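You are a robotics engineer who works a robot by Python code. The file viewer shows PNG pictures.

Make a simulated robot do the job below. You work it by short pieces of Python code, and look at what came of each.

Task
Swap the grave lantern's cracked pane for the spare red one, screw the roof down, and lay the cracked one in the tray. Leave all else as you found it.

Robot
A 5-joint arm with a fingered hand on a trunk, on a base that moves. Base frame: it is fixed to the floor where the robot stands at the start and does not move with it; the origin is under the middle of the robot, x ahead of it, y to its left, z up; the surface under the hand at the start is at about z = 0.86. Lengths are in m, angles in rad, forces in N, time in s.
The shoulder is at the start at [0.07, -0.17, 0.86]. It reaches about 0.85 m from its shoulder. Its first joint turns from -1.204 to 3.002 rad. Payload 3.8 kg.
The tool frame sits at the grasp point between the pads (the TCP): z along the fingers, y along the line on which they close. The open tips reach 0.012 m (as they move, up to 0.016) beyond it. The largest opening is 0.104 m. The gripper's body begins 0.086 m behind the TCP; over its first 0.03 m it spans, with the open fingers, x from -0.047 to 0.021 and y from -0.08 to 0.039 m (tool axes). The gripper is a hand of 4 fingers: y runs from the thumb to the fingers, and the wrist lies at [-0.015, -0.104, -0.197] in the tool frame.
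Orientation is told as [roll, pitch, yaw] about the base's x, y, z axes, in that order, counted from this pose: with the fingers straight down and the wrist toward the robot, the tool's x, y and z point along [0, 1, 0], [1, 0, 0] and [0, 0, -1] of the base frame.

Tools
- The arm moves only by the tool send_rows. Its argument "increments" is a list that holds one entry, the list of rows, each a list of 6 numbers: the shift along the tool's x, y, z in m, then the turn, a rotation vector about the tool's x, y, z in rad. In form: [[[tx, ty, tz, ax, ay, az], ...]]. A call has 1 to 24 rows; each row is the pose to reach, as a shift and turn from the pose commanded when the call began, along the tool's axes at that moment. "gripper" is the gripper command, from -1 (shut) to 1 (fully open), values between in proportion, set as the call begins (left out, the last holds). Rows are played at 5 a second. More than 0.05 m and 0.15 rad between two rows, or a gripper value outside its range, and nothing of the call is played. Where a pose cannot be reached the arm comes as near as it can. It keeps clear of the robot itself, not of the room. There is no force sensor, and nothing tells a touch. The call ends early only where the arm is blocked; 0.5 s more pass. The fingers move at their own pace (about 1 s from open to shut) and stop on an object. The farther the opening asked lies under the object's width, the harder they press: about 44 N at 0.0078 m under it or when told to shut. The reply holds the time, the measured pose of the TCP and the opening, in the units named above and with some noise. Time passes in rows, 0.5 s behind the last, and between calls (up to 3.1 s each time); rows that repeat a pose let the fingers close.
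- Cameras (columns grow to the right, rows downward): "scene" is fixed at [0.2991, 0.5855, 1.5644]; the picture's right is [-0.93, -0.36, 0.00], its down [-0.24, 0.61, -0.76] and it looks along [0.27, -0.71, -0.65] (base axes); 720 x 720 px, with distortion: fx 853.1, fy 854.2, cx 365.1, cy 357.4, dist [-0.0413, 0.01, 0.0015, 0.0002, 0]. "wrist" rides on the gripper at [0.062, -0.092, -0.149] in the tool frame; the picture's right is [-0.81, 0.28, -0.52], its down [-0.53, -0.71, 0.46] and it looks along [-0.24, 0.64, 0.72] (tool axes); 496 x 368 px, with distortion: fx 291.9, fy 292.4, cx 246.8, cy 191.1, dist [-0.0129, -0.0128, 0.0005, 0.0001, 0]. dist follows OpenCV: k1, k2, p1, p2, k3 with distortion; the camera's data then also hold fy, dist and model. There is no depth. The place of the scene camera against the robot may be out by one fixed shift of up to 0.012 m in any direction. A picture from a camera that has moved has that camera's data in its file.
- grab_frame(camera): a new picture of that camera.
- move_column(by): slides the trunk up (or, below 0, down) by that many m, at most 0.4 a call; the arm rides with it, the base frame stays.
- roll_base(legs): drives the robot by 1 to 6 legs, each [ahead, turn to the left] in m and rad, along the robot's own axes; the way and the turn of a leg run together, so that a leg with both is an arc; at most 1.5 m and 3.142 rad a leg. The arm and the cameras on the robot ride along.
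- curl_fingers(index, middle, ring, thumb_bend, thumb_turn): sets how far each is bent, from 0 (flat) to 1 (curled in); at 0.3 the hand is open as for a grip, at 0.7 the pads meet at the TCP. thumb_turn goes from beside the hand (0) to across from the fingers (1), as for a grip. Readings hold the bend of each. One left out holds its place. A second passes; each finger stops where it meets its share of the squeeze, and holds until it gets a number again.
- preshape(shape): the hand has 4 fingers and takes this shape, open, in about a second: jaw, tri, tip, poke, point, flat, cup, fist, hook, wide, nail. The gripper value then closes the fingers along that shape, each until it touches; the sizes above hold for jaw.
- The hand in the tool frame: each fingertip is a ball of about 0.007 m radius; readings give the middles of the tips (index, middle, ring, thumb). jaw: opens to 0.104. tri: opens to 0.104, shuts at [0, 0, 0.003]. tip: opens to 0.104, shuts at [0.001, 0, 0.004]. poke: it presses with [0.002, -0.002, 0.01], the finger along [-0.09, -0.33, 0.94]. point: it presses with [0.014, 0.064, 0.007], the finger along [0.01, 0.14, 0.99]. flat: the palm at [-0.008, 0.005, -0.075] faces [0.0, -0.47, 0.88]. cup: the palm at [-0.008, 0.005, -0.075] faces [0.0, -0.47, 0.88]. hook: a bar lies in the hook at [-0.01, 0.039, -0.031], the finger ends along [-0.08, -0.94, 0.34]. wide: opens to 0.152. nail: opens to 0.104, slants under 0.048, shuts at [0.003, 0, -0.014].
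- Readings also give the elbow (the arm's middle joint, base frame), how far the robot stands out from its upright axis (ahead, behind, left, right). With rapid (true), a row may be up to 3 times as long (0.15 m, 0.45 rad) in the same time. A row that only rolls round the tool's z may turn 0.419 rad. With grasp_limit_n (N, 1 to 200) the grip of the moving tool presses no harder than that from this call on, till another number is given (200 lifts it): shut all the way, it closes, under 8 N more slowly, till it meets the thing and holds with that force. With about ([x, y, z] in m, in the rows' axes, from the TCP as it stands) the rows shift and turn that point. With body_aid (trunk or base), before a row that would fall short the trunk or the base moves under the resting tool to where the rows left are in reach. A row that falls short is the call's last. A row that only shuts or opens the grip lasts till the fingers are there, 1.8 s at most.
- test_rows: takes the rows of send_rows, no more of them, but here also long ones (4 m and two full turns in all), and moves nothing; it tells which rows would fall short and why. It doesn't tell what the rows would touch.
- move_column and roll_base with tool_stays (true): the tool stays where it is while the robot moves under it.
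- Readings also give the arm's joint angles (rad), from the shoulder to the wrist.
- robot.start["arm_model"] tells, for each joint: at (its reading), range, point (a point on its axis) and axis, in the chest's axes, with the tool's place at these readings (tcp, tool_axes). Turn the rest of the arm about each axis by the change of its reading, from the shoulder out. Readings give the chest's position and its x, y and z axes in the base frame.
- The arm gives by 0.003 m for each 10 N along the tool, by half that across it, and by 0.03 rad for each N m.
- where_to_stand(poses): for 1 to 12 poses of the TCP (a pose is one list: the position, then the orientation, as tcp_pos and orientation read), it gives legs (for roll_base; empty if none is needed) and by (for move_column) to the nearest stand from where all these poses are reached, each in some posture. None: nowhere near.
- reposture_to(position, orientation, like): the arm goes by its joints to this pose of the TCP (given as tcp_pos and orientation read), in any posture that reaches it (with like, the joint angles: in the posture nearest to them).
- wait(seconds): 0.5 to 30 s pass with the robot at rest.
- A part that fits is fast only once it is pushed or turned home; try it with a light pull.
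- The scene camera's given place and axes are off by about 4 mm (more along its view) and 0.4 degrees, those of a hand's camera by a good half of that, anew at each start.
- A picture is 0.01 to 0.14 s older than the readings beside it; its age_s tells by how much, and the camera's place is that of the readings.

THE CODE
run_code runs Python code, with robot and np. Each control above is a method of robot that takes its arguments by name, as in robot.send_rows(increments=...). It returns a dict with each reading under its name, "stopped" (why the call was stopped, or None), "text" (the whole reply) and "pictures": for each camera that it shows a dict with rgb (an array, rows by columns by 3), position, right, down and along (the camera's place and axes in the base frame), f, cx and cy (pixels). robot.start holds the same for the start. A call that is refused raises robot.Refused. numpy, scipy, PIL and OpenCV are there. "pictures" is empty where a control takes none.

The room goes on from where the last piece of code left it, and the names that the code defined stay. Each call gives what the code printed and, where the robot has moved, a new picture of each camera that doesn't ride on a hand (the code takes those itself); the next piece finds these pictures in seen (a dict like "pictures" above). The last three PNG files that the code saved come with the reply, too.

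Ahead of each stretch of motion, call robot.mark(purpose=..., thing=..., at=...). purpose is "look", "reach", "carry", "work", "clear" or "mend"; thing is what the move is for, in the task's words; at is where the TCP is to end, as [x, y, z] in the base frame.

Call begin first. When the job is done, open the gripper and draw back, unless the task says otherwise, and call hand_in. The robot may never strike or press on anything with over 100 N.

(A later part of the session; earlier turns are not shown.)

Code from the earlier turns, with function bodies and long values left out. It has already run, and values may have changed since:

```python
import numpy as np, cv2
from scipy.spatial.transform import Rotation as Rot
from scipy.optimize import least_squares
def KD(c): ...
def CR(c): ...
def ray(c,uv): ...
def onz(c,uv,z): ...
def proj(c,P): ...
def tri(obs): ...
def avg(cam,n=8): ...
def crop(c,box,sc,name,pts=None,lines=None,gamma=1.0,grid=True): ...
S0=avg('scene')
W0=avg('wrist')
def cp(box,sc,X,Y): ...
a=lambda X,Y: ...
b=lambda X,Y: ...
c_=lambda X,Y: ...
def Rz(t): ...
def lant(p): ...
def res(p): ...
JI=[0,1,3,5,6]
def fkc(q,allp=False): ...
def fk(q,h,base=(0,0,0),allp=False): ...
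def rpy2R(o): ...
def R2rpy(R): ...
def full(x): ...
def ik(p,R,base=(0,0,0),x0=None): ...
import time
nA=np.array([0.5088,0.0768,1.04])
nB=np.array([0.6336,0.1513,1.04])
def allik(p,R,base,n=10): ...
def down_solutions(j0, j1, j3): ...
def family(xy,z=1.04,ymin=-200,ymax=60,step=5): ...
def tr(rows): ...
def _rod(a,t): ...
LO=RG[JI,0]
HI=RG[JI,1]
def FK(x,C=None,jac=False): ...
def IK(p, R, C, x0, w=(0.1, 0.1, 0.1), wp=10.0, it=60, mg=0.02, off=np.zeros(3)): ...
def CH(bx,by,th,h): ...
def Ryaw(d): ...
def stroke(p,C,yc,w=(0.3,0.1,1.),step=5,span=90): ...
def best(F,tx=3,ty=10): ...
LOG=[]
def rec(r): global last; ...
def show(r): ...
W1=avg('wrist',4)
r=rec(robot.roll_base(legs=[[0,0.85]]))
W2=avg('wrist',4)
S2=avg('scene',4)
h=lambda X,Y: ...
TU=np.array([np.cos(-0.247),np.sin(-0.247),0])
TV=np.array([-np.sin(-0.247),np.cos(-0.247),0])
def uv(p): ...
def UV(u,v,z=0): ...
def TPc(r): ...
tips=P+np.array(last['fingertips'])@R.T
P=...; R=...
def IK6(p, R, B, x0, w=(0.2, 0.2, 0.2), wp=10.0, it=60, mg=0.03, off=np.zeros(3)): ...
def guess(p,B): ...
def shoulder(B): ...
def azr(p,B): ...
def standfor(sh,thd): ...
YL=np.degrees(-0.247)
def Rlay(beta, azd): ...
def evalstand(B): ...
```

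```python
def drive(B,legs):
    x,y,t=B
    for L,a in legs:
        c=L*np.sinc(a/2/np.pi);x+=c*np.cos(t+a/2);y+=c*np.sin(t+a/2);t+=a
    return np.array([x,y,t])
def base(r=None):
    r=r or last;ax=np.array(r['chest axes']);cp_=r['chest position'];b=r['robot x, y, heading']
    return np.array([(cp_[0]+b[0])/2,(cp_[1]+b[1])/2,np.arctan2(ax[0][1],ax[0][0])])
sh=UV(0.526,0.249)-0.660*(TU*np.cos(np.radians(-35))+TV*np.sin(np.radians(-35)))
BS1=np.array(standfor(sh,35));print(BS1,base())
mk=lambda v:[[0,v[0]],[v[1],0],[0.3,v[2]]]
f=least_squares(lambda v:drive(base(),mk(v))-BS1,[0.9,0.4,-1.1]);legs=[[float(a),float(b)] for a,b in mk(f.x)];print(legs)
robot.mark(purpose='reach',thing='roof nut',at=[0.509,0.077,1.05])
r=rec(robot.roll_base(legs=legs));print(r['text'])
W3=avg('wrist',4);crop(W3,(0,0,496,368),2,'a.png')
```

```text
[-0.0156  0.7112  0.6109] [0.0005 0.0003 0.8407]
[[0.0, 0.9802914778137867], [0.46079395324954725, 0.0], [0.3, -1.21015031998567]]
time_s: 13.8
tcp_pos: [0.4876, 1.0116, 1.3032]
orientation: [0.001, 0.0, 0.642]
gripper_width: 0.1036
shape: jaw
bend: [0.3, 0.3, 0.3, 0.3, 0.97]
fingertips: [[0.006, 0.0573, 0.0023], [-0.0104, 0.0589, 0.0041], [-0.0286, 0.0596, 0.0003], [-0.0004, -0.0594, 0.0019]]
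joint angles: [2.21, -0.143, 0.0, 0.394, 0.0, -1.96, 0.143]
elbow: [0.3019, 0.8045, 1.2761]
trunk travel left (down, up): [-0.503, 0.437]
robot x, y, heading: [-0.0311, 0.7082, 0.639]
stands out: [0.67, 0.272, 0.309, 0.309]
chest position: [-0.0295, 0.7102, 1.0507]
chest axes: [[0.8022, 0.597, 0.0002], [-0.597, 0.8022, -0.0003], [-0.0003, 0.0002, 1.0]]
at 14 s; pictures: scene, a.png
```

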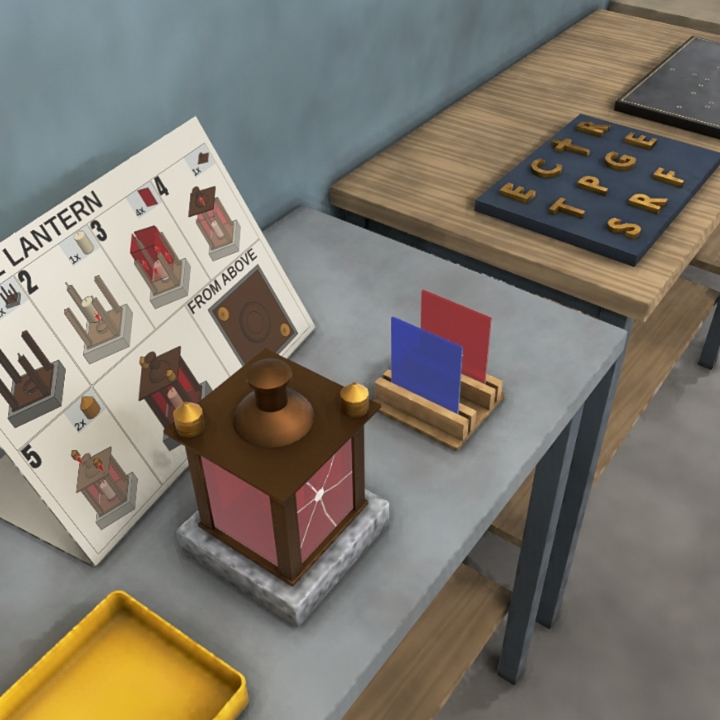

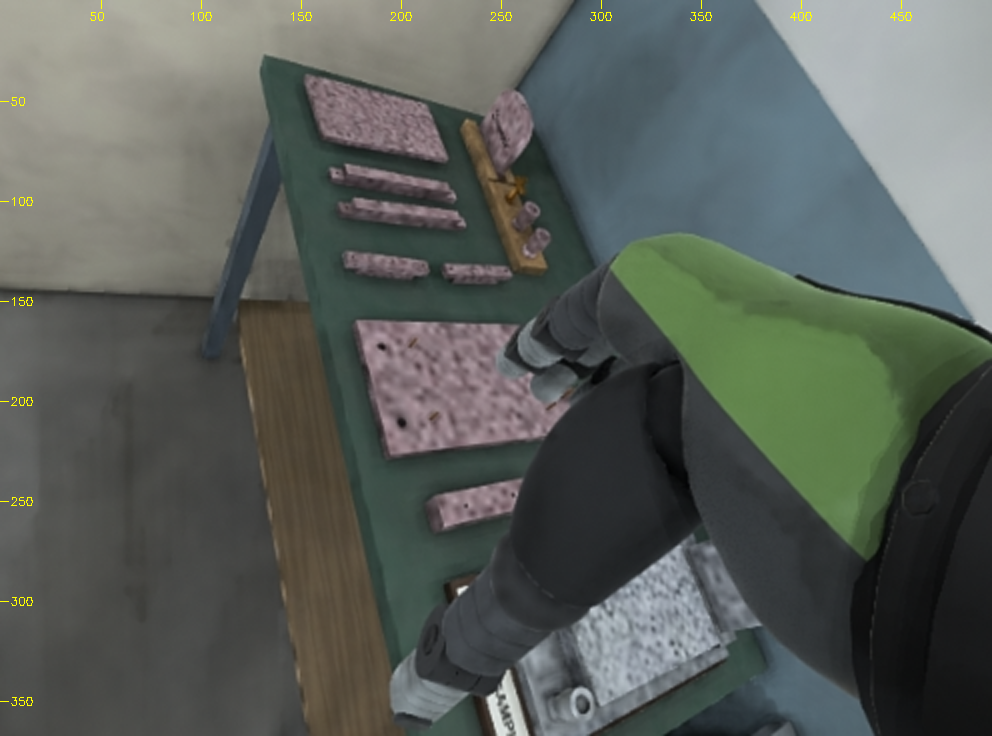

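```python
FT='fingertips at the last pose, as now bent (base frame)'
def cmdpose(n=8):
    rg=np.random.default_rng(1);rows=[np.zeros(6)]+[np.r_[rg.uniform(-.5,.5,3),rg.uniform(-.3,.3,3)] for i in range(n)]
    obs=[np.array(robot.test_rows(increments=[[list(map(float,r_))]])[FT]) for r_ in rows]
    P,R=TPc(last);tips=np.array(last['fingertips'])
    def rs(v):
        Rr=R@Rot.from_rotvec(v[3:6]).as_matrix()
        return np.concatenate([((P+v[:3])+(r_[:3]+tips@Rot.from_rotvec(r_[3:]).as_matrix().T)@Rr.T-o).ravel() for r_,o in zip(rows,obs)])
    f=least_squares(rs,np.zeros(6))
    return P+f.x[:3],R@Rot.from_rotvec(f.x[3:]).as_matrix(),f.fun.std()
t=time.time();Pc,Rc,sd=cmdpose();print(Pc,np.degrees(R2rpy(Rc)),sd,time.time()-t)
def chest(r):
    M=np.array(r['chest axes']).T;u,_,vt=np.linalg.svd(M);return np.array(r['chest position']),u@vt
for r_ in LOG:
    P,Q=FK(np.array(r_['joint angles'])[JI],chest(r_));Pm,Rm=TPc(r_);print(P,Pm-P,np.degrees(Rot.from_matrix(Rm@Q.T).as_rotvec()))
B1=base();print(B1,[azr(p,B1) for p in (nA,nB)])
for n,p in [('A',nA),('B',nB)]:
  for hh in ([1.03,1.04,1.0507] if n=='A' else [1.07,1.08,1.09]):
    F=stroke(p+[0,0,0.007],CH(*B1,hh),-50,span=70,step=10)
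    print(n,hh,' '.join(f"{y}:({o[0]:.1f},{o[1]:.1f}{'!' if e>3e-4 else ''})" for y,(x,e,o) in F.items()))
```

```text
[0.4882 1.0113 1.3038] [ 0.0249  0.0592 36.6893] 0.0005098253440222418 2.315891742706299
[ 0.5941 -0.0673  1.1152] [ 0.0018  0.0009 -0.0013] [ 0.061   0.0175 -0.0603]
[ 0.5952 -0.0655  1.3049] [-0.0003  0.0006 -0.0014] [ 0.0478  0.0278 -0.0702]
[0.4468 0.3987 1.3055] [-0.0007 -0.0002 -0.0006] [-0.0426  0.0542  0.0701]
[0.4872 1.0113 1.3044] [ 0.0004  0.0003 -0.0012] [ 0.0962 -0.0415  0.0997]
[-0.0303  0.7092  0.6398] [(np.float64(-54.6533314821854), np.float64(0.6593537635469694)), (np.float64(-42.46426673034943), np.float64(0.6862570026084478))]
A 1.03 -120:(-0.8,13.6) -110:(-0.8,9.7) -100:(-0.7,6.2) -90:(-0.5,3.1) -80:(-0.1,0.6) -70:(0.4,-0.8) -60:(0.5,-0.3) -50:(-0.3,-0.3) -40:(-1.3,-3.2) -30:(-1.7,-7.3) -20:(-1.8,-11.3) -10:(-1.7,-15.2) 0:(-1.5,-19.2) 10:(-1.2,-23.3) 20:(-0.9,-27.7)
A 1.04 -120:(-0.6,11.9) -110:(-0.6,7.9) -100:(-0.5,4.2) -90:(-0.1,0.8) -80:(0.5,-2.0) -70:(1.4,-3.2) -60:(2.1,-1.4) -50:(1.2,1.1) -40:(-0.3,-0.6) -30:(-1.1,-4.7) -20:(-1.4,-9.0) -10:(-1.4,-13.1) 0:(-1.3,-17.3) 10:(-1.1,-21.5) 20:(-0.8,-26.1)
A 1.0507 -120:(-0.5,10.2) -110:(-0.5,6.0) -100:(-0.2,2.1) -90:(0.3,-1.6) -80:(1.1,-4.6) -70:(2.5,-5.8) -60:(3.7,-2.5) -50:(2.8,2.5) -40:(0.8,2.0) -30:(-0.5,-2.0) -20:(-1.0,-6.6) -10:(-1.2,-11.0) 0:(-1.2,-15.3) 10:(-1.0,-19.7) 20:(-0.7,-24.4)
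B 1.07 -120:(-0.0,26.0) -110:(-0.4,20.6) -100:(-0.7,16.0) -90:(-0.8,11.9) -80:(-0.8,8.1) -70:(-0.7,4.7) -60:(-0.4,1.6) -50:(0.2,-0.5) -40:(0.6,-0.4) -30:(0.0,0.0) -20:(-0.9,-2.6) -10:(-1.4,-6.5) 0:(-1.5,-10.5) 10:(-1.4,-14.5) 20:(-1.2,-18.6)
B 1.08 -120:(0.0,24.6) -110:(-0.4,19.2) -100:(-0.6,14.5) -90:(-0.7,10.3) -80:(-0.7,6.4) -70:(-0.4,2.8) -60:(0.1,-0.4) -50:(1.0,-2.5) -40:(1.8,-1.2) -30:(1.0,1.2) -20:(-0.3,-0.9) -10:(-1.0,-4.9) 0:(-1.2,-9.1) 10:(-1.2,-13.2) 20:(-1.1,-17.5)
B 1.09 -120:(0.1,23.2) -110:(-0.3,17.8) -100:(-0.6,13.1) -90:(-0.6,8.8) -80:(-0.5,4.8) -70:(-0.1,1.0) -60:(0.5,-2.4) -50:(1.7,-4.4) -40:(2.9,-1.7) -30:(1.9,2.6) -20:(0.3,0.8) -10:(-0.7,-3.4) 0:(-1.0,-7.8) 10:(-1.1,-12.1) 20:(-1.0,-16.5)
at 14 s; pictures: scene
```

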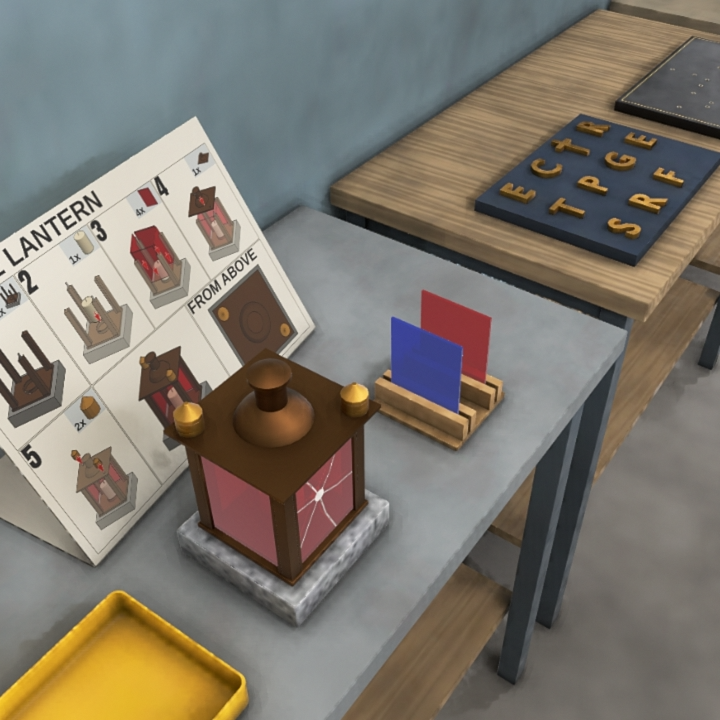

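```python
ST={}
def sync(show_=False):
    """chest frame and commanded pose, and the joints that belong to it"""
    Pc,Rc,sd=cmdpose(5);ST['P'],ST['R']=Pc,Rc
    x,e,o=IK(Pc,Rc,ST['C'],np.array(last['joint angles'])[JI],w=(1,1,1),wp=10,mg=0);ST['x']=x
    if show_: print('cmd',Pc,np.degrees(R2rpy(Rc)),'off manifold',round(e,4),np.degrees(o))
def rows_of(poses):
    return [list(map(float,np.r_[ST['R'].T@(P-ST['P']),Rot.from_matrix(ST['R'].T@R).as_rotvec()])) for P,R in poses]
def resample(xs,dp=0.04,da=0.12,ease=True,C=None):
    """dense joint path -> rows' joints, evenly timed, eased at both ends"""
    C=C or ST['C'];xs=np.array(xs);ps=[FK(x,C) for x in xs]
    d=[max(np.linalg.norm(a[0]-b[0])/dp,np.linalg.norm(cv2.Rodrigues(a[1].T@b[1])[0])/da,np.abs(u-v).max()/0.2,1e-9) for a,b,u,v in zip(ps[:-1],ps[1:],xs[:-1],xs[1:])]
    s=np.r_[0,np.cumsum(d)];L=s[-1]
    if ease and L>2:
        n=int(np.ceil(L+1.0));wv=np.ones(n);wv[0]=wv[-1]=0.5
    else:
        n=max(1,int(np.ceil(L)));wv=np.ones(n)
    t=np.cumsum(wv)/wv.sum()*L
    return np.array([np.interp(t,s,xs[:,j]) for j in range(5)]).T
def jline(*xs,n=40):
    o=[]
    for a_,b_ in zip(xs[:-1],xs[1:]): o+=list(np.linspace(a_[:5],b_[:5],n))
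    return np.array(o)
def play(xr,gripper=None,limit=None,hold=0,quiet=False):
    xr=list(xr)+[xr[-1]]*hold;r=None
    while xr:
        k=len(xr) if len(xr)<=24 else int(np.ceil(len(xr)/np.ceil(len(xr)/24)))
        part,xr=xr[:k],xr[k:]
        poses=[FK(x,ST['C']) for x in part];kw={}
        if gripper is not None: kw['gripper']=float(gripper)
        if limit is not None: kw['grasp_limit_n']=float(limit)
        r=rec(robot.send_rows(increments=[rows_of(poses)],**kw));gripper=None
        ST['P'],ST['R']=poses[-1];ST['x']=np.array(part[-1])
        Pm,Rm=TPc(r);LOG[-1]['cmd']=(ST['P'].copy(),ST['R'].copy(),ST['x'].copy())
        if not quiet: print('t',r['time_s'],'stop',r['stopped'],'tcp',Pm,'err mm',((Pm-ST['P'])*1000).round(1),'deg',np.degrees(Rot.from_matrix(ST['R'].T@Rm).as_rotvec()).round(1),'w',r['gripper_width'],'dq',(np.array(r['joint angles'])[JI]-ST['x']).round(3),'h',r['chest position'][2])
        if r['stopped']: print(r['text']);raise RuntimeError('stopped')
    return r
def gw(wd): return wd/0.104*2-1
def desc(xr,C=None):
    for x in xr:
        P,R,J,pts=FK(x,C or ST['C'],True);print(x.round(2),'tcp',P.round(3),'uv',uv(P)[:2].round(3),'rpy',np.degrees(R2rpy(R)).round(0),'elb',uv(pts[2]).round(2),'wr',uv(pts[3]).round(2))
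ST['C']=CH(*B1,1.0507);sync(True)
xg,e,o=IK(nA+[0,0,0.005],Ryaw(-115),ST['C'],guess(nA,B1),w=(0.3,0.1,1));print(xg,e,np.degrees(o))
for dz in (0.02,0.04,0.06,0.08):
    xp,e,o=IK(nA+[0,0,dz],Ryaw(-100),ST['C'],xg,w=(0.2,0.2,0.1));print(xp,e,np.degrees(o))
xr=resample(jline(ST['x'],xp),dp=0.048,da=0.14);desc(xr)
```

```text
cmd [0.4882 1.0112 1.3038] [ 0.0277  0.0594 36.7   ] off manifold 0.0 [-0.038  -0.0439  0.0365]
[ 1.0486  1.6444  0.706  -1.8822  1.1541] 7.595906906943298e-05 [-0.4994  7.7262 -0.0329]
[ 1.123   1.6518  0.7542 -1.8307  0.805 ] 8.902819193485687e-05 [-1.9347  1.855  -3.0884]
[ 1.1418  1.6635  0.8136 -1.8297  0.7698] 0.00017400872301116563 [-3.8862  3.5704 -5.4883]
[ 1.1581  1.6744  0.8717 -1.8237  0.741 ] 0.0002691456692366946 [-6.1742  5.4468 -7.6324]
[ 1.1704  1.6849  0.9275 -1.813   0.7202] 0.0003730579363044351 [-8.7858  7.4582 -9.4269]
[ 2.19 -0.1   0.39 -1.94  0.15] tcp [0.508 0.999 1.298] uv [0.248 1.093] rpy [ 2.  0. 34.] elb [0.11 0.85 1.27] wr [0.2 1.  1.5]
[ 2.15 -0.03  0.41 -1.94  0.18] tcp [0.546 0.974 1.284] uv [0.291 1.078] rpy [ 5.  2. 30.] elb [0.13 0.84 1.26] wr [0.24 0.99 1.48]
[ 2.11  0.05  0.43 -1.93  0.2 ] tcp [0.581 0.946 1.268] uv [0.332 1.059] rpy [ 8.  3. 25.] elb [0.16 0.83 1.25] wr [0.29 0.97 1.47]
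[ 2.07  0.12  0.45 -1.93  0.23] tcp [0.613 0.916 1.251] uv [0.371 1.038] rpy [10.  4. 21.] elb [0.18 0.82 1.24] wr [0.33 0.95 1.45]
[ 2.02  0.19  0.48 -1.92  0.25] tcp [0.643 0.884 1.232] uv [0.408 1.014] rpy [12.  6. 16.] elb [0.2  0.81 1.22] wr [0.36 0.92 1.43]
[ 1.98  0.26  0.5  -1.92  0.27] tcp [0.67  0.85  1.212] uv [0.442 0.988] rpy [14.  8. 11.] elb [0.22 0.79 1.21] wr [0.4  0.9  1.41]
[ 1.94  0.34  0.52 -1.91  0.29] tcp [0.693 0.814 1.191] uv [0.473 0.959] rpy [15.  9.  6.] elb [0.24 0.78 1.19] wr [0.43 0.87 1.39]
[ 1.9   0.41  0.54 -1.91  0.32] tcp [0.713 0.776 1.17 ] uv [0.502 0.927] rpy [16. 11.  1.] elb [0.26 0.76 1.18] wr [0.45 0.84 1.37]
[ 1.86  0.48  0.56 -1.9   0.34] tcp [0.73  0.737 1.149] uv [0.527 0.893] rpy [17. 12. -4.] elb [0.27 0.75 1.17] wr [0.48 0.81 1.35]
[ 1.82  0.55  0.58 -1.89  0.36] tcp [0.742 0.696 1.128] uv [0.55  0.856] rpy [17. 13. -9.] elb [0.28 0.73 1.15] wr [0.5  0.78 1.33]
[ 1.78  0.62  0.61 -1.89  0.38] tcp [0.752 0.654 1.108] uv [0.569 0.817] rpy [ 17.  14. -15.] elb [0.29 0.71 1.14] wr [0.51 0.75 1.31]
[ 1.74  0.69  0.63 -1.88  0.41] tcp [0.757 0.61  1.089] uv [0.585 0.777] rpy [ 16.  15. -20.] elb [0.3  0.69 1.12] wr [0.53 0.71 1.3 ]
[ 1.7   0.76  0.65 -1.88  0.43] tcp [0.759 0.566 1.072] uv [0.598 0.734] rpy [ 15.  16. -26.] elb [0.31 0.66 1.11] wr [0.54 0.68 1.28]
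[ 1.66  0.84  0.67 -1.87  0.45] tcp [0.757 0.521 1.057] uv [0.607 0.69 ] rpy [ 14.  16. -31.] elb [0.31 0.64 1.1 ] wr [0.54 0.64 1.27]
[ 1.62  0.91  0.69 -1.87  0.47] tcp [0.751 0.475 1.044] uv [0.612 0.644] rpy [ 13.  16. -37.] elb [0.31 0.62 1.09] wr [0.54 0.61 1.25]
[ 1.57  0.98  0.71 -1.86  0.5 ] tcp [0.742 0.43  1.034] uv [0.614 0.598] rpy [ 12.  15. -43.] elb [0.31 0.6  1.08] wr [0.54 0.57 1.24]
[ 1.53  1.05  0.74 -1.86  0.52] tcp [0.729 0.384 1.027] uv [0.613 0.551] rpy [ 11.  14. -48.] elb [0.31 0.57 1.07] wr [0.54 0.54 1.24]
[ 1.49  1.13  0.76 -1.85  0.54] tcp [0.712 0.34  1.023] uv [0.608 0.504] rpy [  9.  13. -54.] elb [0.3  0.55 1.07] wr [0.53 0.51 1.23]
[ 1.45  1.2   0.78 -1.85  0.57] tcp [0.693 0.296 1.023] uv [0.599 0.457] rpy [  8.  11. -59.] elb [0.3  0.53 1.07] wr [0.52 0.47 1.23]
[ 1.41  1.27  0.8  -1.84  0.59] tcp [0.67  0.255 1.027] uv [0.587 0.411] rpy [  7.   9. -65.] elb [0.29 0.5  1.06] wr [0.51 0.44 1.23]
[ 1.36  1.35  0.83 -1.84  0.61] tcp [0.645 0.215 1.034] uv [0.573 0.366] rpy [  6.   6. -70.] elb [0.28 0.48 1.06] wr [0.5  0.41 1.24]
[ 1.32  1.42  0.85 -1.83  0.64] tcp [0.617 0.178 1.046] uv [0.555 0.324] rpy [  6.   3. -75.] elb [0.27 0.46 1.07] wr [0.48 0.39 1.25]
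[ 1.28  1.5   0.87 -1.83  0.66] tcp [0.588 0.144 1.062] uv [0.534 0.284] rpy [  6.  -0. -80.] elb [0.26 0.44 1.07] wr [0.46 0.36 1.26]
[ 1.23  1.57  0.89 -1.82  0.68] tcp [0.557 0.114 1.082] uv [0.512 0.247] rpy [  6.  -4. -84.] elb [0.24 0.42 1.08] wr [0.44 0.34 1.27]
[ 1.19  1.65  0.92 -1.82  0.71] tcp [0.525 0.088 1.106] uv [0.487 0.214] rpy [  6.  -7. -89.] elb [0.23 0.4  1.09] wr [0.42 0.33 1.29]
[ 1.17  1.68  0.93 -1.81  0.72] tcp [0.509 0.077 1.12 ] uv [0.474 0.199] rpy [  7.  -9. -91.] elb [0.22 0.4  1.09] wr [0.41 0.32 1.29]
at 14 s; pictures: scene
```

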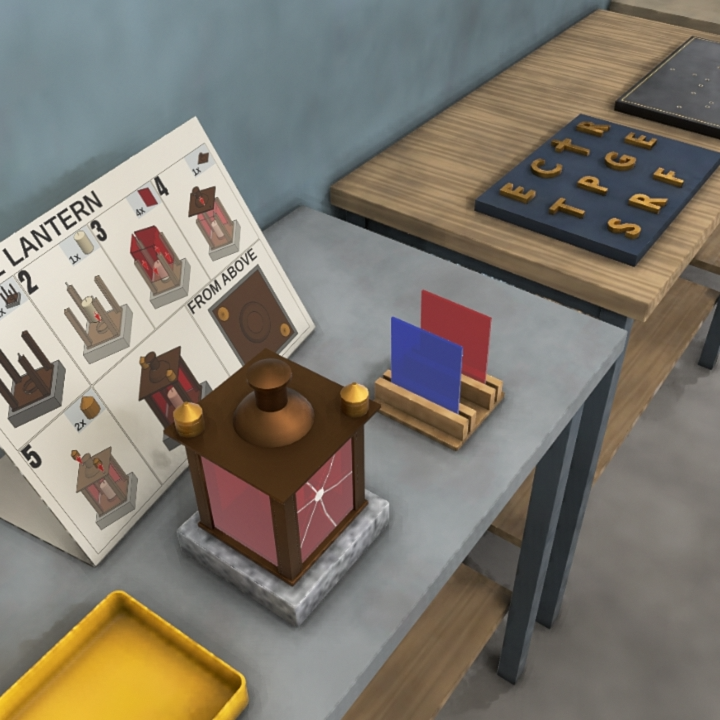

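```python
def handcaps(wd):
    yt=wd/2+0.007;caps=[]
    zt=0.004+0.004*np.sin(np.pi*min(wd,0.104)/0.104)
    caps+=[((0,-yt,zt-0.001),(0,-yt-0.008+0.1*wd,-0.02),0.008),((0,-yt-0.008+0.1*wd,-0.02),(-0.003,-0.03-0.22*wd,-0.05),0.010),((-0.003,-0.03-0.22*wd,-0.05),(-0.005,-0.05,-0.09),0.017)]
    for x,dz in [(0.006,0),(-0.011,0),(-0.028,-0.004)]:
        pip=(x,0.032+0.24*wd,-0.028+dz-0.06*wd)
        caps+=[((x,yt,zt+dz),pip,0.0078),(pip,(x*1.2+0.002,0.032,-0.072),0.01)]
    caps+=[((0.005,0.028,-0.08),(0.0,-0.06,-0.14),0.018),((-0.03,0.028,-0.08),(-0.03,-0.06,-0.14),0.018),((-0.015,-0.075,-0.158),(-0.015,-0.104,-0.197),0.046),((0.066,-0.10,-0.158),(0.07,-0.11,-0.168),0.024)]
    P=[];Rr=[]
    for a_,b_,r_ in caps:
        for t in np.linspace(0,1,5): P.append(np.array(a_)*(1-t)+np.array(b_)*t);Rr.append(r_)
    return np.array(P),np.array(Rr)
MT=np.array([TU,TV,[0,0,1]])
def sbox(Q,lo,hi):
    lo=np.array(lo);hi=np.array(hi);d=np.abs(Q-(lo+hi)/2)-(hi-lo)/2
    return np.linalg.norm(np.maximum(d,0),axis=1)+np.minimum(d.max(1),0)
def scyl(Q,c,r_,z0,z1):
    d=np.c_[np.linalg.norm(Q[:,:2]-c,axis=1)-r_,np.abs(Q[:,2]-(z0+z1)/2)-(z1-z0)/2]
    return np.linalg.norm(np.maximum(d,0),axis=1)+np.minimum(d.max(1),0)
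cd0=uv(np.array([0.7274,0.2165,0.862]));cd1=uv(np.array([0.679,-0.2,0.862]));cd2=uv(np.array([0.8744,0.1994,1.125]))
ce1=(cd1-cd0)/np.linalg.norm(cd1-cd0);ce2=cd2-cd0;ce2-=ce1*(ce2@ce1);cl2=np.linalg.norm(ce2);ce2/=cl2;cM=np.array([ce1,ce2,np.cross(ce1,ce2)])
LC=np.array([0.526,0.249])
OB={'table':lambda Q:sbox(Q,(0.365,-0.25,0.82),(0.92,0.8,0.86)),
 'green':lambda Q:sbox(Q,(0.365,0.84,0.8),(0.92,2,1.0)),
 'plinth':lambda Q:sbox(Q,(*(LC-0.075),0.86),(*(LC+0.075),0.894)),
 'body':lambda Q:sbox(Q,(*(LC-0.058),0.89),(*(LC+0.058),1.026)),
 'roof':lambda Q:sbox(Q,(*(LC-0.068),1.026),(*(LC+0.068),1.029)),
 'knob':lambda Q:np.minimum(scyl(Q,LC,0.018,1.03,1.088),np.maximum(np.linalg.norm(Q-[*LC,1.012],axis=1)-0.038,1.029-Q[:,2])),
 'nutA':lambda Q:scyl(Q,LC-0.0514,0.012,1.029,1.06),'nutB':lambda Q:scyl(Q,LC+0.0514,0.012,1.029,1.06),
 'card':lambda Q:sbox((Q-cd0)@cM.T,(0,0,-0.003),(0.425,cl2,0.003)),
 'tray':lambda Q:np.maximum(sbox(Q,(0.44,0.402,0.86),(0.597,0.603,0.898)),-sbox(Q,(0.446,0.408,0.864),(0.591,0.597,1.2))),
 'rack':lambda Q:sbox(Q,(0.444,-0.07,0.86),(0.562,0.043,0.895)),
 'blue':lambda Q:sbox(Q,(0.455,0.01,0.87),(0.55,0.024,0.998)),'red':lambda Q:sbox(Q,(0.455,-0.05,0.87),(0.55,-0.036,0.998))}
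def clear(xr,wd,C=None,skip=(),extra=None,pr=True):
    hp,hr=handcaps(wd);res_={}
    if extra is not None: hp=np.r_[hp,extra[0]];hr=np.r_[hr,extra[1]]
    for i,x in enumerate(xr):
        Cx=C or ST['C']
        if len(x)==6: Cx=(np.r_[Cx[0][:2],x[5]],Cx[1])
        P,R,J,pts=FK(x,Cx,True)
        Q=np.r_[P+hp@R.T,np.linspace(pts[3],pts[2],8),np.linspace(pts[2],pts[1],8)]@MT.T;rr=np.r_[hr,[0.052]*8,[0.058]*8]
        for k,f_ in OB.items():
            if k in skip: continue
            d=f_(Q)-rr;j=d.argmin()
            if k not in res_ or d[j]<res_[k][0]: res_[k]=(round(float(d[j]),4),i,int(j//5))
    o={k:v for k,v in sorted(res_.items(),key=lambda kv:kv[1][0]) if v[0]<0.06}
    if pr: print('clear',o)
    return o
def bez(*xs,n=80):
    xs=[np.array(x[:5],float) for x in xs];o=[]
    for t in np.linspace(0,1,n):
        p=xs
        while len(p)>1: p=[u*(1-t)+v*t for u,v in zip(p[:-1],p[1:])]
        o.append(p[0])
    return np.array(o)
xp,e,o=IK(nA+[0,0,0.075],Ryaw(-100),ST['C'],xg,w=(0.2,0.2,0.1))
xr=resample(bez(ST['x'],[1.95,0.6,0.9,-1.9,0.1],[1.35,1.3,1.35,-1.9,0.4],xp),dp=0.046,da=0.14);desc(xr);clear(xr,0.06)
Fs=stroke(nA+[0,0,0.005],ST['C'],-60,span=60,step=10)
for y,(x,e,o) in Fs.items(): print(y,x,o.round(1),clear([x],0.045,pr=False,skip=('nutA','body')))
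```

```text
[ 2.2  -0.1   0.4  -1.94  0.14] tcp [0.506 0.998 1.306] uv [0.247 1.091] rpy [ 1. -1. 35.] elb [0.11 0.85 1.27] wr [0.19 1.   1.5 ]
[ 2.17 -0.03  0.45 -1.94  0.14] tcp [0.54  0.968 1.308] uv [0.287 1.071] rpy [ 4. -2. 32.] elb [0.13 0.84 1.27] wr [0.23 0.97 1.5 ]
[ 2.14  0.04  0.5  -1.93  0.14] tcp [0.572 0.937 1.307] uv [0.326 1.049] rpy [ 7. -3. 28.] elb [0.15 0.83 1.26] wr [0.27 0.94 1.49]
[ 2.11  0.12  0.55 -1.93  0.14] tcp [0.602 0.905 1.302] uv [0.363 1.024] rpy [ 9. -4. 24.] elb [0.18 0.81 1.25] wr [0.3  0.92 1.49]
[ 2.08  0.19  0.6  -1.93  0.15] tcp [0.63  0.87  1.295] uv [0.398 0.998] rpy [11. -5. 20.] elb [0.2  0.8  1.24] wr [0.33 0.89 1.48]
[ 2.04  0.26  0.65 -1.92  0.15] tcp [0.655 0.835 1.285] uv [0.431 0.969] rpy [13. -5. 16.] elb [0.22 0.79 1.23] wr [0.36 0.86 1.46]
[ 2.    0.33  0.7  -1.92  0.16] tcp [0.678 0.798 1.273] uv [0.462 0.939] rpy [14. -5. 11.] elb [0.23 0.77 1.21] wr [0.38 0.83 1.45]
[ 1.97  0.4   0.74 -1.92  0.17] tcp [0.697 0.759 1.26 ] uv [0.49  0.907] rpy [15. -5.  7.] elb [0.25 0.76 1.2 ] wr [0.4  0.8  1.44]
[ 1.93  0.47  0.78 -1.91  0.18] tcp [0.713 0.72  1.245] uv [0.515 0.873] rpy [16. -5.  2.] elb [0.26 0.74 1.18] wr [0.42 0.77 1.42]
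[ 1.89  0.54  0.83 -1.91  0.2 ] tcp [0.726 0.68  1.229] uv [0.538 0.837] rpy [17. -4. -3.] elb [0.28 0.72 1.17] wr [0.44 0.74 1.41]
[ 1.85  0.61  0.86 -1.91  0.21] tcp [0.736 0.64  1.213] uv [0.557 0.8  ] rpy [17. -4. -8.] elb [0.29 0.71 1.15] wr [0.45 0.72 1.39]
[ 1.8   0.68  0.9  -1.91  0.23] tcp [0.742 0.598 1.197] uv [0.573 0.761] rpy [ 17.  -4. -13.] elb [0.3  0.69 1.14] wr [0.46 0.69 1.37]
[ 1.76  0.75  0.94 -1.9   0.25] tcp [0.744 0.556 1.181] uv [0.585 0.722] rpy [ 17.  -3. -18.] elb [0.3  0.66 1.13] wr [0.47 0.66 1.36]
[ 1.71  0.83  0.97 -1.9   0.27] tcp [0.743 0.514 1.166] uv [0.595 0.68 ] rpy [ 16.  -3. -23.] elb [0.31 0.64 1.11] wr [0.47 0.63 1.35]
[ 1.66  0.9   1.   -1.9   0.29] tcp [0.738 0.472 1.152] uv [0.601 0.638] rpy [ 15.  -3. -28.] elb [0.31 0.62 1.1 ] wr [0.47 0.6  1.33]
[ 1.62  0.97  1.03 -1.89  0.32] tcp [0.73  0.43  1.139] uv [0.603 0.595] rpy [ 14.  -3. -34.] elb [0.31 0.6  1.09] wr [0.47 0.57 1.32]
[ 1.57  1.05  1.05 -1.89  0.35] tcp [0.718 0.388 1.128] uv [0.602 0.552] rpy [ 13.  -3. -39.] elb [0.31 0.57 1.08] wr [0.47 0.55 1.31]
[ 1.51  1.12  1.07 -1.88  0.38] tcp [0.703 0.346 1.12 ] uv [0.597 0.508] rpy [ 12.  -4. -45.] elb [0.3  0.55 1.07] wr [0.47 0.52 1.3 ]
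[ 1.46  1.2   1.08 -1.88  0.42] tcp [0.685 0.306 1.114] uv [0.59  0.464] rpy [ 10.  -5. -51.] elb [0.3  0.52 1.07] wr [0.46 0.49 1.3 ]
[ 1.41  1.28  1.09 -1.87  0.46] tcp [0.664 0.266 1.11 ] uv [0.579 0.421] rpy [  9.  -5. -57.] elb [0.29 0.5  1.06] wr [0.46 0.47 1.29]
[ 1.36  1.36  1.09 -1.86  0.5 ] tcp [0.641 0.228 1.109] uv [0.566 0.378] rpy [  8.  -6. -62.] elb [0.28 0.48 1.06] wr [0.45 0.44 1.29]
[ 1.31  1.43  1.07 -1.86  0.55] tcp [0.615 0.192 1.11 ] uv [0.55  0.336] rpy [  7.  -7. -69.] elb [0.27 0.46 1.07] wr [0.44 0.42 1.29]
[ 1.26  1.51  1.05 -1.85  0.59] tcp [0.587 0.157 1.112] uv [0.531 0.295] rpy [  7.  -8. -75.] elb [0.25 0.44 1.07] wr [0.43 0.39 1.29]
[ 1.22  1.58  1.   -1.84  0.64] tcp [0.557 0.123 1.114] uv [0.51  0.256] rpy [  6.  -9. -81.] elb [0.24 0.42 1.08] wr [0.42 0.36 1.29]
[ 1.18  1.65  0.95 -1.82  0.7 ] tcp [0.525 0.092 1.115] uv [0.487 0.218] rpy [  6.  -9. -88.] elb [0.23 0.4  1.09] wr [0.41 0.34 1.29]
[ 1.17  1.68  0.91 -1.82  0.72] tcp [0.509 0.077 1.115] uv [0.474 0.199] rpy [  6.  -9. -91.] elb [0.22 0.4  1.09] wr [0.41 0.32 1.29]
clear {'knob': (0.0127, 22, 5), 'nutB': (0.038, 21, 5), 'nutA': (0.0412, 25, 0)}
-120 [ 1.0258  1.6437  0.7053 -1.8996  1.254 ] [-0.5  9.9 -0. ] {'roof': (0.0009, 0, 0), 'knob': (0.0083, 0, 0)}
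-110 [ 1.0713  1.6444  0.7069 -1.8651  1.0548] [-0.4  5.7 -0. ] {'roof': (0.0009, 0, 0), 'knob': (0.0122, 0, 0)}
-100 [ 1.1167  1.6428  0.7094 -1.832   0.8575] [-0.2  1.7 -0. ] {'roof': (0.001, 0, 0), 'knob': (0.0169, 0, 0)}
-90 [ 1.1647  1.6391  0.7127 -1.8014  0.6613] [ 0.3 -2.   0. ] {'roof': (0.0013, 0, 0), 'knob': (0.022, 0, 0)}
-80 [ 1.2223  1.6336  0.7169 -1.7744  0.4656] [ 1.2 -5.1  0. ] {'roof': (0.0018, 0, 0), 'knob': (0.0272, 0, 0)}
-70 [ 1.3124  1.6269  0.7227 -1.752   0.2711] [ 2.7 -6.3  0. ] {'roof': (-0.0007, 0, 3), 'knob': (0.0323, 0, 0)}
-60 [ 1.481   1.6196  0.7322 -1.7356  0.0779] [ 4.  -2.7  0. ] {'roof': (-0.0018, 0, 3), 'knob': (0.0301, 0, 3)}
-50 [ 1.6854  1.6109  0.7436 -1.7255 -0.1176] [ 3.1  2.8 -0. ] {'roof': (-0.0008, 0, 3), 'knob': (0.0249, 0, 3)}
-40 [ 1.7977  1.5999  0.7501 -1.721  -0.3184] [ 1.   2.5 -0. ] {'roof': (0.0001, 0, 3), 'knob': (0.0205, 0, 3)}
-30 [ 1.8534  1.5883  0.7528 -1.7224 -0.5218] [-0.4 -1.6  0. ] {'roof': (0.0003, 0, 3), 'knob': (0.0163, 0, 3)}
-20 [ 1.9025  1.5768  0.7545 -1.7303 -0.726 ] [-0.9 -6.2  0. ] {'roof': (0.0001, 0, 3), 'knob': (0.0124, 0, 3)}
-10 [ 1.957   1.566   0.7558 -1.7448 -0.9302] [ -1.1 -10.6   0. ] {'roof': (-0.0002, 0, 3), 'knob': (0.0075, 0, 4)}
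0 [ 2.0172  1.5564  0.757  -1.7654 -1.1347] [ -1.1 -15.    0.1] {'roof': (-0.0005, 0, 3), 'knob': (0.0015, 0, 4)}
at 14 s; pictures: none, as the robot has not moved
```

```python
xp,e,o=IK(nA+[0,0,0.08],Ryaw(-105),ST['C'],xg,w=(0.2,0.2,0.1))
xr=resample(bez(ST['x'],[1.95,0.6,0.85,-1.9,0.1],[1.35,1.3,1.45,-1.9,0.4],xp),dp=0.049,da=0.14,ease=False);print(len(xr));clear(xr,0.06)
print(tr(rows_of([FK(x,ST['C']) for x in xr[:24]])))
assert len(xr)<=24
robot.mark(purpose='reach',thing='roof nut',at=[0.509,0.077,1.05])
r=play(xr,gripper=gw(0.052));print(r['text'])
W4=avg('wrist',6);S4=avg('scene',4);crop(W4,(0,0,496,368),2.5,'a.png',gamma=0.8)
```

```text
23
clear {'knob': (0.0234, 20, 5), 'nutA': (0.0451, 22, 0), 'nutB': (0.0505, 19, 5)}
every row is in reach
fingertips at the last pose, as now bent (base frame): [[0.51, 0.019, 1.127], [0.493, 0.019, 1.124], [0.476, 0.02, 1.125], [0.513, 0.135, 1.108]]
t 17.7 stop None tcp [0.7009 0.3426 1.1247] err mm [192.3 265.6   5. ] deg [ 11.9   9.9 -45.8] w 0.0517 dq [ 0.347 -0.549  0.194 -0.069 -0.375] h 1.0507
time_s: 17.7
tcp_pos: [0.7009, 0.3426, 1.1247]
orientation: [0.208, -0.093, -0.818]
gripper_width: 0.0517
shape: jaw
bend: [0.5, 0.5, 0.5, 0.51, 1.0]
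fingertips: [[0.0065, 0.0331, 0.0036], [-0.0106, 0.0322, 0.0039], [-0.0266, 0.0339, 0.0], [0.0003, -0.0338, 0.0025]]
joint angles: [1.489, 1.14, 0.0, 1.117, 0.0, -1.892, 0.41]
elbow: [0.4296, 0.4532, 1.0677]
out of reach, approached as far as the arm can: row 17 (row 17: the arm can't take that pose from this posture; short by 0.036 m and 0.087 rad)
joints allow a turn about the tool's z of: [0.0, 0.0]
trunk travel left (down, up): [-0.503, 0.437]
robot x, y, heading: [-0.0311, 0.7082, 0.638]
stands out: [0.394, 0.272, 0.309, 0.796]
chest position: [-0.028, 0.7097, 1.0507]
chest axes: [[0.8023, 0.5969, -0.0005], [-0.5969, 0.8023, 0.0], [0.0004, 0.0003, 1.0]]
at 18 s; pictures: scene, a.png
```

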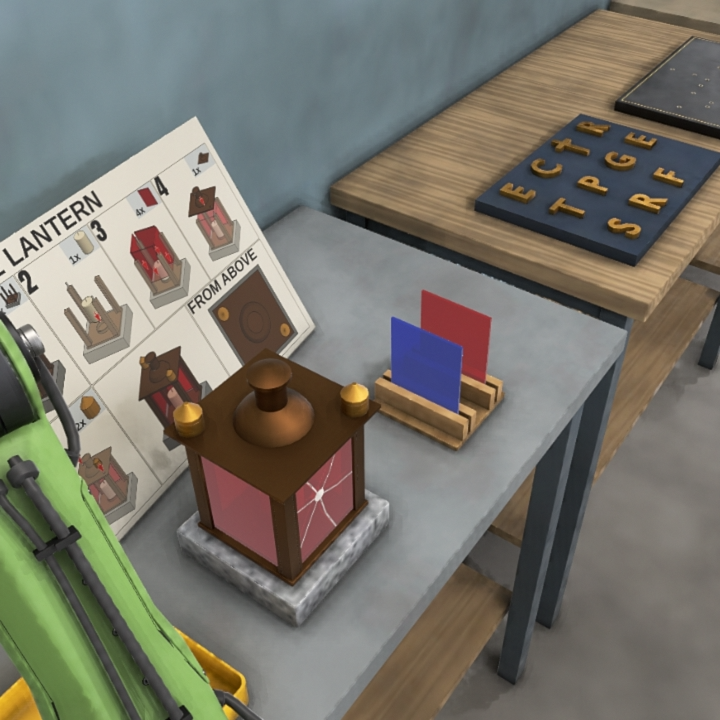

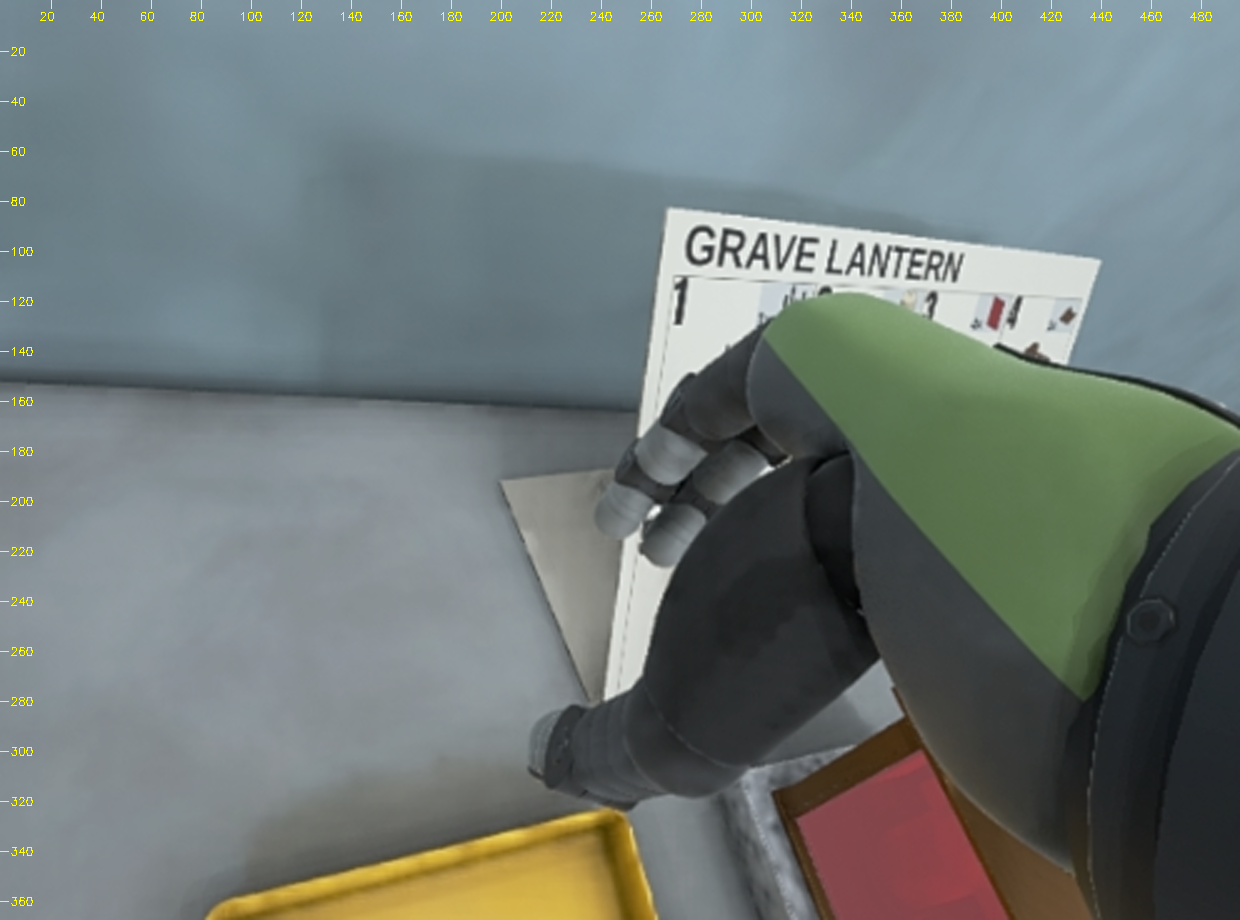

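```python
print(xr[13:19])
for r_ in [last]:
    P,Q=FK(np.array(r_['joint angles'])[JI],ST['C']);Pm,Rm=TPc(r_);print(P,Pm-P,np.degrees(Rot.from_matrix(Rm@Q.T).as_rotvec()))
sync(True);print(ST['x'])
from scipy.spatial.transform import Slerp
def lerp(A,B,t): return A[0]*(1-t)+B[0]*t,A[1]@Rot.from_rotvec(t*Rot.from_matrix(A[1].T@B[1]).as_rotvec()).as_matrix()
for i in range(len(xr)-1):
    A,B=FK(xr[i],ST['C']),FK(xr[i+1],ST['C']);Pm,Rm=lerp(A,B,0.5)
    x,e,o=IK(Pm,Rm,ST['C'],xr[i],w=(1,1,1),wp=100);J=FK(x,ST['C'],True)[2];print(i+1,round(e,5),np.degrees(o).round(2),np.linalg.svd(J)[1][-2:],np.linalg.norm(A[0]-ST['P']).round(4))
xr_old=xr
print(tr(rows_of([FK(x,ST['C']) for x in xr[16:]])))
```

```text
[[ 1.6259  0.953   1.0452 -1.8937  0.3215]
 [ 1.5704  1.0355  1.077  -1.8894  0.3557]
 [ 1.5132  1.1194  1.1026 -1.8845  0.3941]
 [ 1.4549  1.2046  1.1204 -1.879   0.437 ]
 [ 1.396   1.2904  1.128  -1.8727  0.4846]
 [ 1.3377  1.3761  1.1229 -1.8654  0.537 ]]
[0.6983 0.3418 1.1254] [ 0.0026  0.0008 -0.0007] [-0.0048  0.0506 -0.0086]
cmd [0.7006 0.3379 1.1285] [ 12.0178  -5.2713 -46.8386] off manifold 0.0005 [-0.4071  0.604  -0.3355]
[ 1.5058  1.1414  1.1011 -1.873   0.4004]
1 0.0 [ 0.01  0.04 -0.03] [0.4258 0.0347] 0.6896
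2 0.0 [ 0.    0.03 -0.02] [0.4233 0.0454] 0.6503
3 0.0 [-0.    0.02 -0.01] [0.4197 0.0654] 0.6098
4 0.0 [-0.    0.01 -0.01] [0.416  0.0854] 0.5682
5 0.0 [-0.  0. -0.] [0.4121 0.103 ] 0.5255
6 0.0 [ 0. -0.  0.] [0.4078 0.1181] 0.482
7 0.0 [ 0. -0.  0.] [0.4031 0.1307] 0.4376
8 0.0 [ 0. -0.  0.] [0.3979 0.1414] 0.3925
9 0.0 [ 0. -0.  0.] [0.3924 0.1506] 0.3468
10 0.0 [ 0. -0.  0.] [0.3865 0.1585] 0.3004
11 0.0 [ 0. -0.  0.] [0.3801 0.1655] 0.2535
12 0.0 [-0.  0. -0.] [0.3735 0.1717] 0.2061
13 0.0 [-0.  0. -0.] [0.3667 0.1773] 0.1583
14 0.0 [-0.    0.01 -0.  ] [0.3599 0.1823] 0.1101
15 0.0 [-0.01  0.01 -0.  ] [0.3534 0.1867] 0.0617
16 0.0 [-0.01  0.01 -0.01] [0.3475 0.1907] 0.0134
17 0.0 [-0.01  0.01 -0.01] [0.3428 0.1941] 0.0356
18 0.0 [-0.01  0.01 -0.  ] [0.3399 0.1969] 0.084
19 0.0 [ 0. -0.  0.] [0.3394 0.1989] 0.1323
20 0.0 [ 0.02 -0.01  0.01] [0.3418 0.2002] 0.1805
21 0.0 [ 0.04 -0.03  0.01] [0.3474 0.2007] 0.2286
22 0.0 [ 0.07 -0.05  0.02] [0.356  0.2005] 0.2765
every row is in reach
fingertips at the last pose, as now bent (base frame): [[0.513, 0.044, 1.122], [0.496, 0.045, 1.12], [0.479, 0.045, 1.122], [0.512, 0.11, 1.112]]
at 18 s; pictures: scene
```

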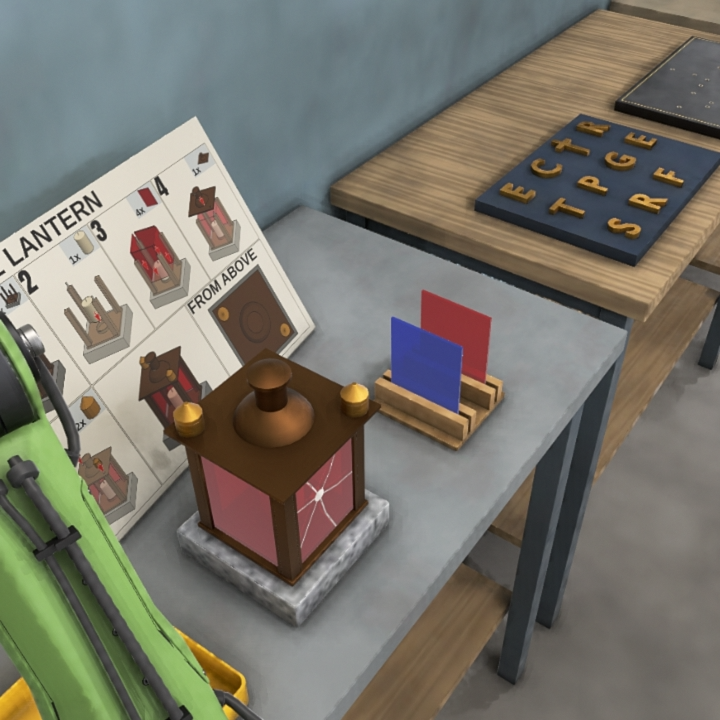

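```python
A,B=FK(xr_old[15],ST['C']),FK(xr_old[16],ST['C'])
d=B[0]-A[0];t_=(ST['P']-A[0])@d/(d@d);Pl,Rl=lerp(A,B,t_);print(t_,ST['P']-Pl,np.degrees(Rot.from_matrix(ST['R']@Rl.T).as_rotvec()))
Pm,Rm=TPc(last);print('meas-lerp',Pm-Pl,np.degrees(Rot.from_matrix(Rm@Rl.T).as_rotvec()))
J=FK(ST['x'],ST['C'],True)[2];n=np.linalg.svd(J)[0][:,-1];print('normal',n)
def ok(poses):
    r=robot.test_rows(increments=[rows_of(poses)]);return r.get('would fall short')
for dz in [-0.03,-0.02,-0.015,-0.01,-0.007,-0.004,-0.002,0,0.002,0.004,0.007,0.01,0.015,0.02,0.03]:
    print(dz,ok([(ST['P']+[0,0,dz],ST['R'])]))
print(cmdpose(10)[0],W4['position']-Rm@[0.0607,-0.093,-0.1489])
```

```text
0.26993180503955017 [ 0.0022 -0.0012  0.0017] [-0.0063  0.3206 -0.0198]
meas-lerp [ 0.0025  0.0035 -0.0021] [-0.1162  0.3544 -0.0588]
normal [-0.571   0.0809 -0.7772  0.0172 -0.233   0.0935]
-0.03 row 1 (row 1: the arm can't take that pose from this posture; short by 0.027 m and 0.0 rad; no clear posture reaches the last pose from here; with body_aid the robot looks for a place from which the rows are in reach)
-0.02 row 1 (row 1: the arm can't take that pose from this posture; short by 0.017 m and 0.0 rad; no clear posture reaches the last pose from here; with body_aid the robot looks for a place from which the rows are in reach)
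-0.015 row 1 (row 1: the arm can't take that pose from this posture; short by 0.012 m and 0.0 rad; no clear posture reaches the last pose from here; with body_aid the robot looks for a place from which the rows are in reach)
-0.01 row 1 (row 1: the arm can't take that pose from this posture; short by 0.006 m and 0.0 rad; no clear posture reaches the last pose from here; with body_aid the robot looks for a place from which the rows are in reach)
-0.007 None
-0.004 None
-0.002 None
0 None
0.002 None
0.004 row 1 (row 1: the arm can't take that pose from this posture; short by 0.004 m and 0.0 rad; no clear posture reaches the last pose from here; with body_aid the robot looks for a place from which the rows are in reach)
0.007 row 1 (row 1: the arm can't take that pose from this posture; short by 0.007 m and 0.0 rad; no clear posture reaches the last pose from here; with body_aid the robot looks for a place from which the rows are in reach)
0.01 row 1 (row 1: the arm can't take that pose from this posture; short by 0.01 m and 0.0 rad; no clear posture reaches the last pose from here; with body_aid the robot looks for a place from which the rows are in reach)
0.015 row 1 (row 1: the arm can't take that pose from this posture; short by 0.015 m and 0.0 rad; no clear posture reaches the last pose from here; with body_aid the robot looks for a place from which the rows are in reach)
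0.02 row 1 (row 1: the arm can't take that pose from this posture; short by 0.02 m and 0.0 rad; no clear posture reaches the last pose from here; with body_aid the robot looks for a place from which the rows are in reach)
0.03 row 1 (row 1: the arm can't take that pose from this posture; short by 0.03 m and 0.0 rad; no clear posture reaches the last pose from here; it does with the tool turned by [-0.192, -0.175, -0.052] rad about the base axes; with body_aid the robot looks for a place from which the rows are in reach)
[0.7006 0.338  1.1285] [0.7008 0.3439 1.1238]
at 18 s; pictures: scene
```

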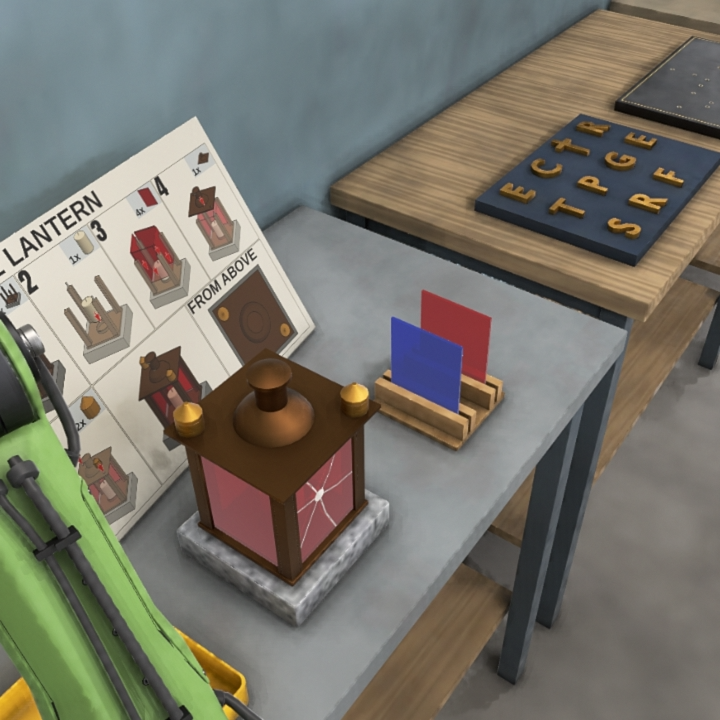

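```python
import re
def short(poses):
    s=ok(poses)
    if s is None: return None
    m=re.search(r'row (\d+) \(row \d+: (.*?); short by ([\d.]+) m and ([\d.]+) rad',s)
    return int(m.group(1)),float(m.group(3)),float(m.group(4)),m.group(2)
def band(xs):
    poses=[FK(x,ST['C']) for x in xs];P,R=poses[-1];out=[]
    for sg in (-1,1):
        v=[]
        for m in (0.009,0.0103,0.0117,0.0124):
            s=short(poses+[(P+[0,0,sg*m],R)])
            if s is None: v.append(np.nan)
            elif s[0]!=len(poses)+1: return s
            else: v.append(m-s[1])
        out.append(np.round(np.array(v)*sg*1000,1))
    return out
t=time.time()
x0=ST['x']
print('here',band([x0]))
for k in (17,19,22): print(k,band(xr_old[16:k+1]))
path=list(xr_old[16:])+list(np.linspace(xr_old[-1],Fs[-110][0],3)[1:])
for y in range(-110,0,20):
    pp=path+[Fs[k][0] for k in range(-100,y+1,10)]
    print(y,band(pp),np.linalg.svd(FK(pp[-1],ST['C'],True)[2])[0][:,-1])
print(time.time()-t)
```

```text
here [array([-0. ,  0.7,  0.3,  0.6]), array([4. , 3.3, 3.7, 3.4])]
17 [array([1. , 0.7, 1.3, 0.6]), array([4. , 3.3, 3.7, 3.4])]
19 [array([-0. , -0.3,  0.3,  0.6]), array([2. , 3.3, 2.7, 2.4])]
22 [array([-2. , -2.3, -1.7, -1.4]), array([2. , 1.3, 1.7, 1.4])]
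-110 [array([-3. , -2.3, -2.7, -2.4]), array([3. , 3.3, 3.7, 3.4])] [ 0.6442 -0.5201  0.5185  0.1661  0.1154 -0.0693]
-90 [array([-3. , -2.3, -2.7, -3.4]), array([2. , 2.3, 1.7, 1.4])] [-0.6071  0.544  -0.5383 -0.1703 -0.1178  0.0534]
-70 [array([-2. , -2.3, -1.7, -2.4]), array([3. , 2.3, 2.7, 2.4])] [-0.5491  0.5811 -0.5613 -0.1744 -0.1199  0.0305]
-50 [array([-4. , -3.3, -3.7, -2.4]), array([1. , 1.3, 1.7, 0.4])] [-0.3835  0.6904 -0.575  -0.1741 -0.118  -0.0371]
-30 [array([-3. , -2.3, -2.7, -3.4]), array([2. , 2.3, 1.7, 1.4])] [-0.3197  0.7321 -0.5623 -0.1703 -0.1148 -0.0579]
-10 [array([-4. , -4.3, -3.7, -4.4]), array([1. , 1.3, 0.7, 0.4])] [-0.2879  0.7538 -0.5507 -0.1684 -0.1134 -0.0657]
24.737518548965454
at 18 s; pictures: scene
```

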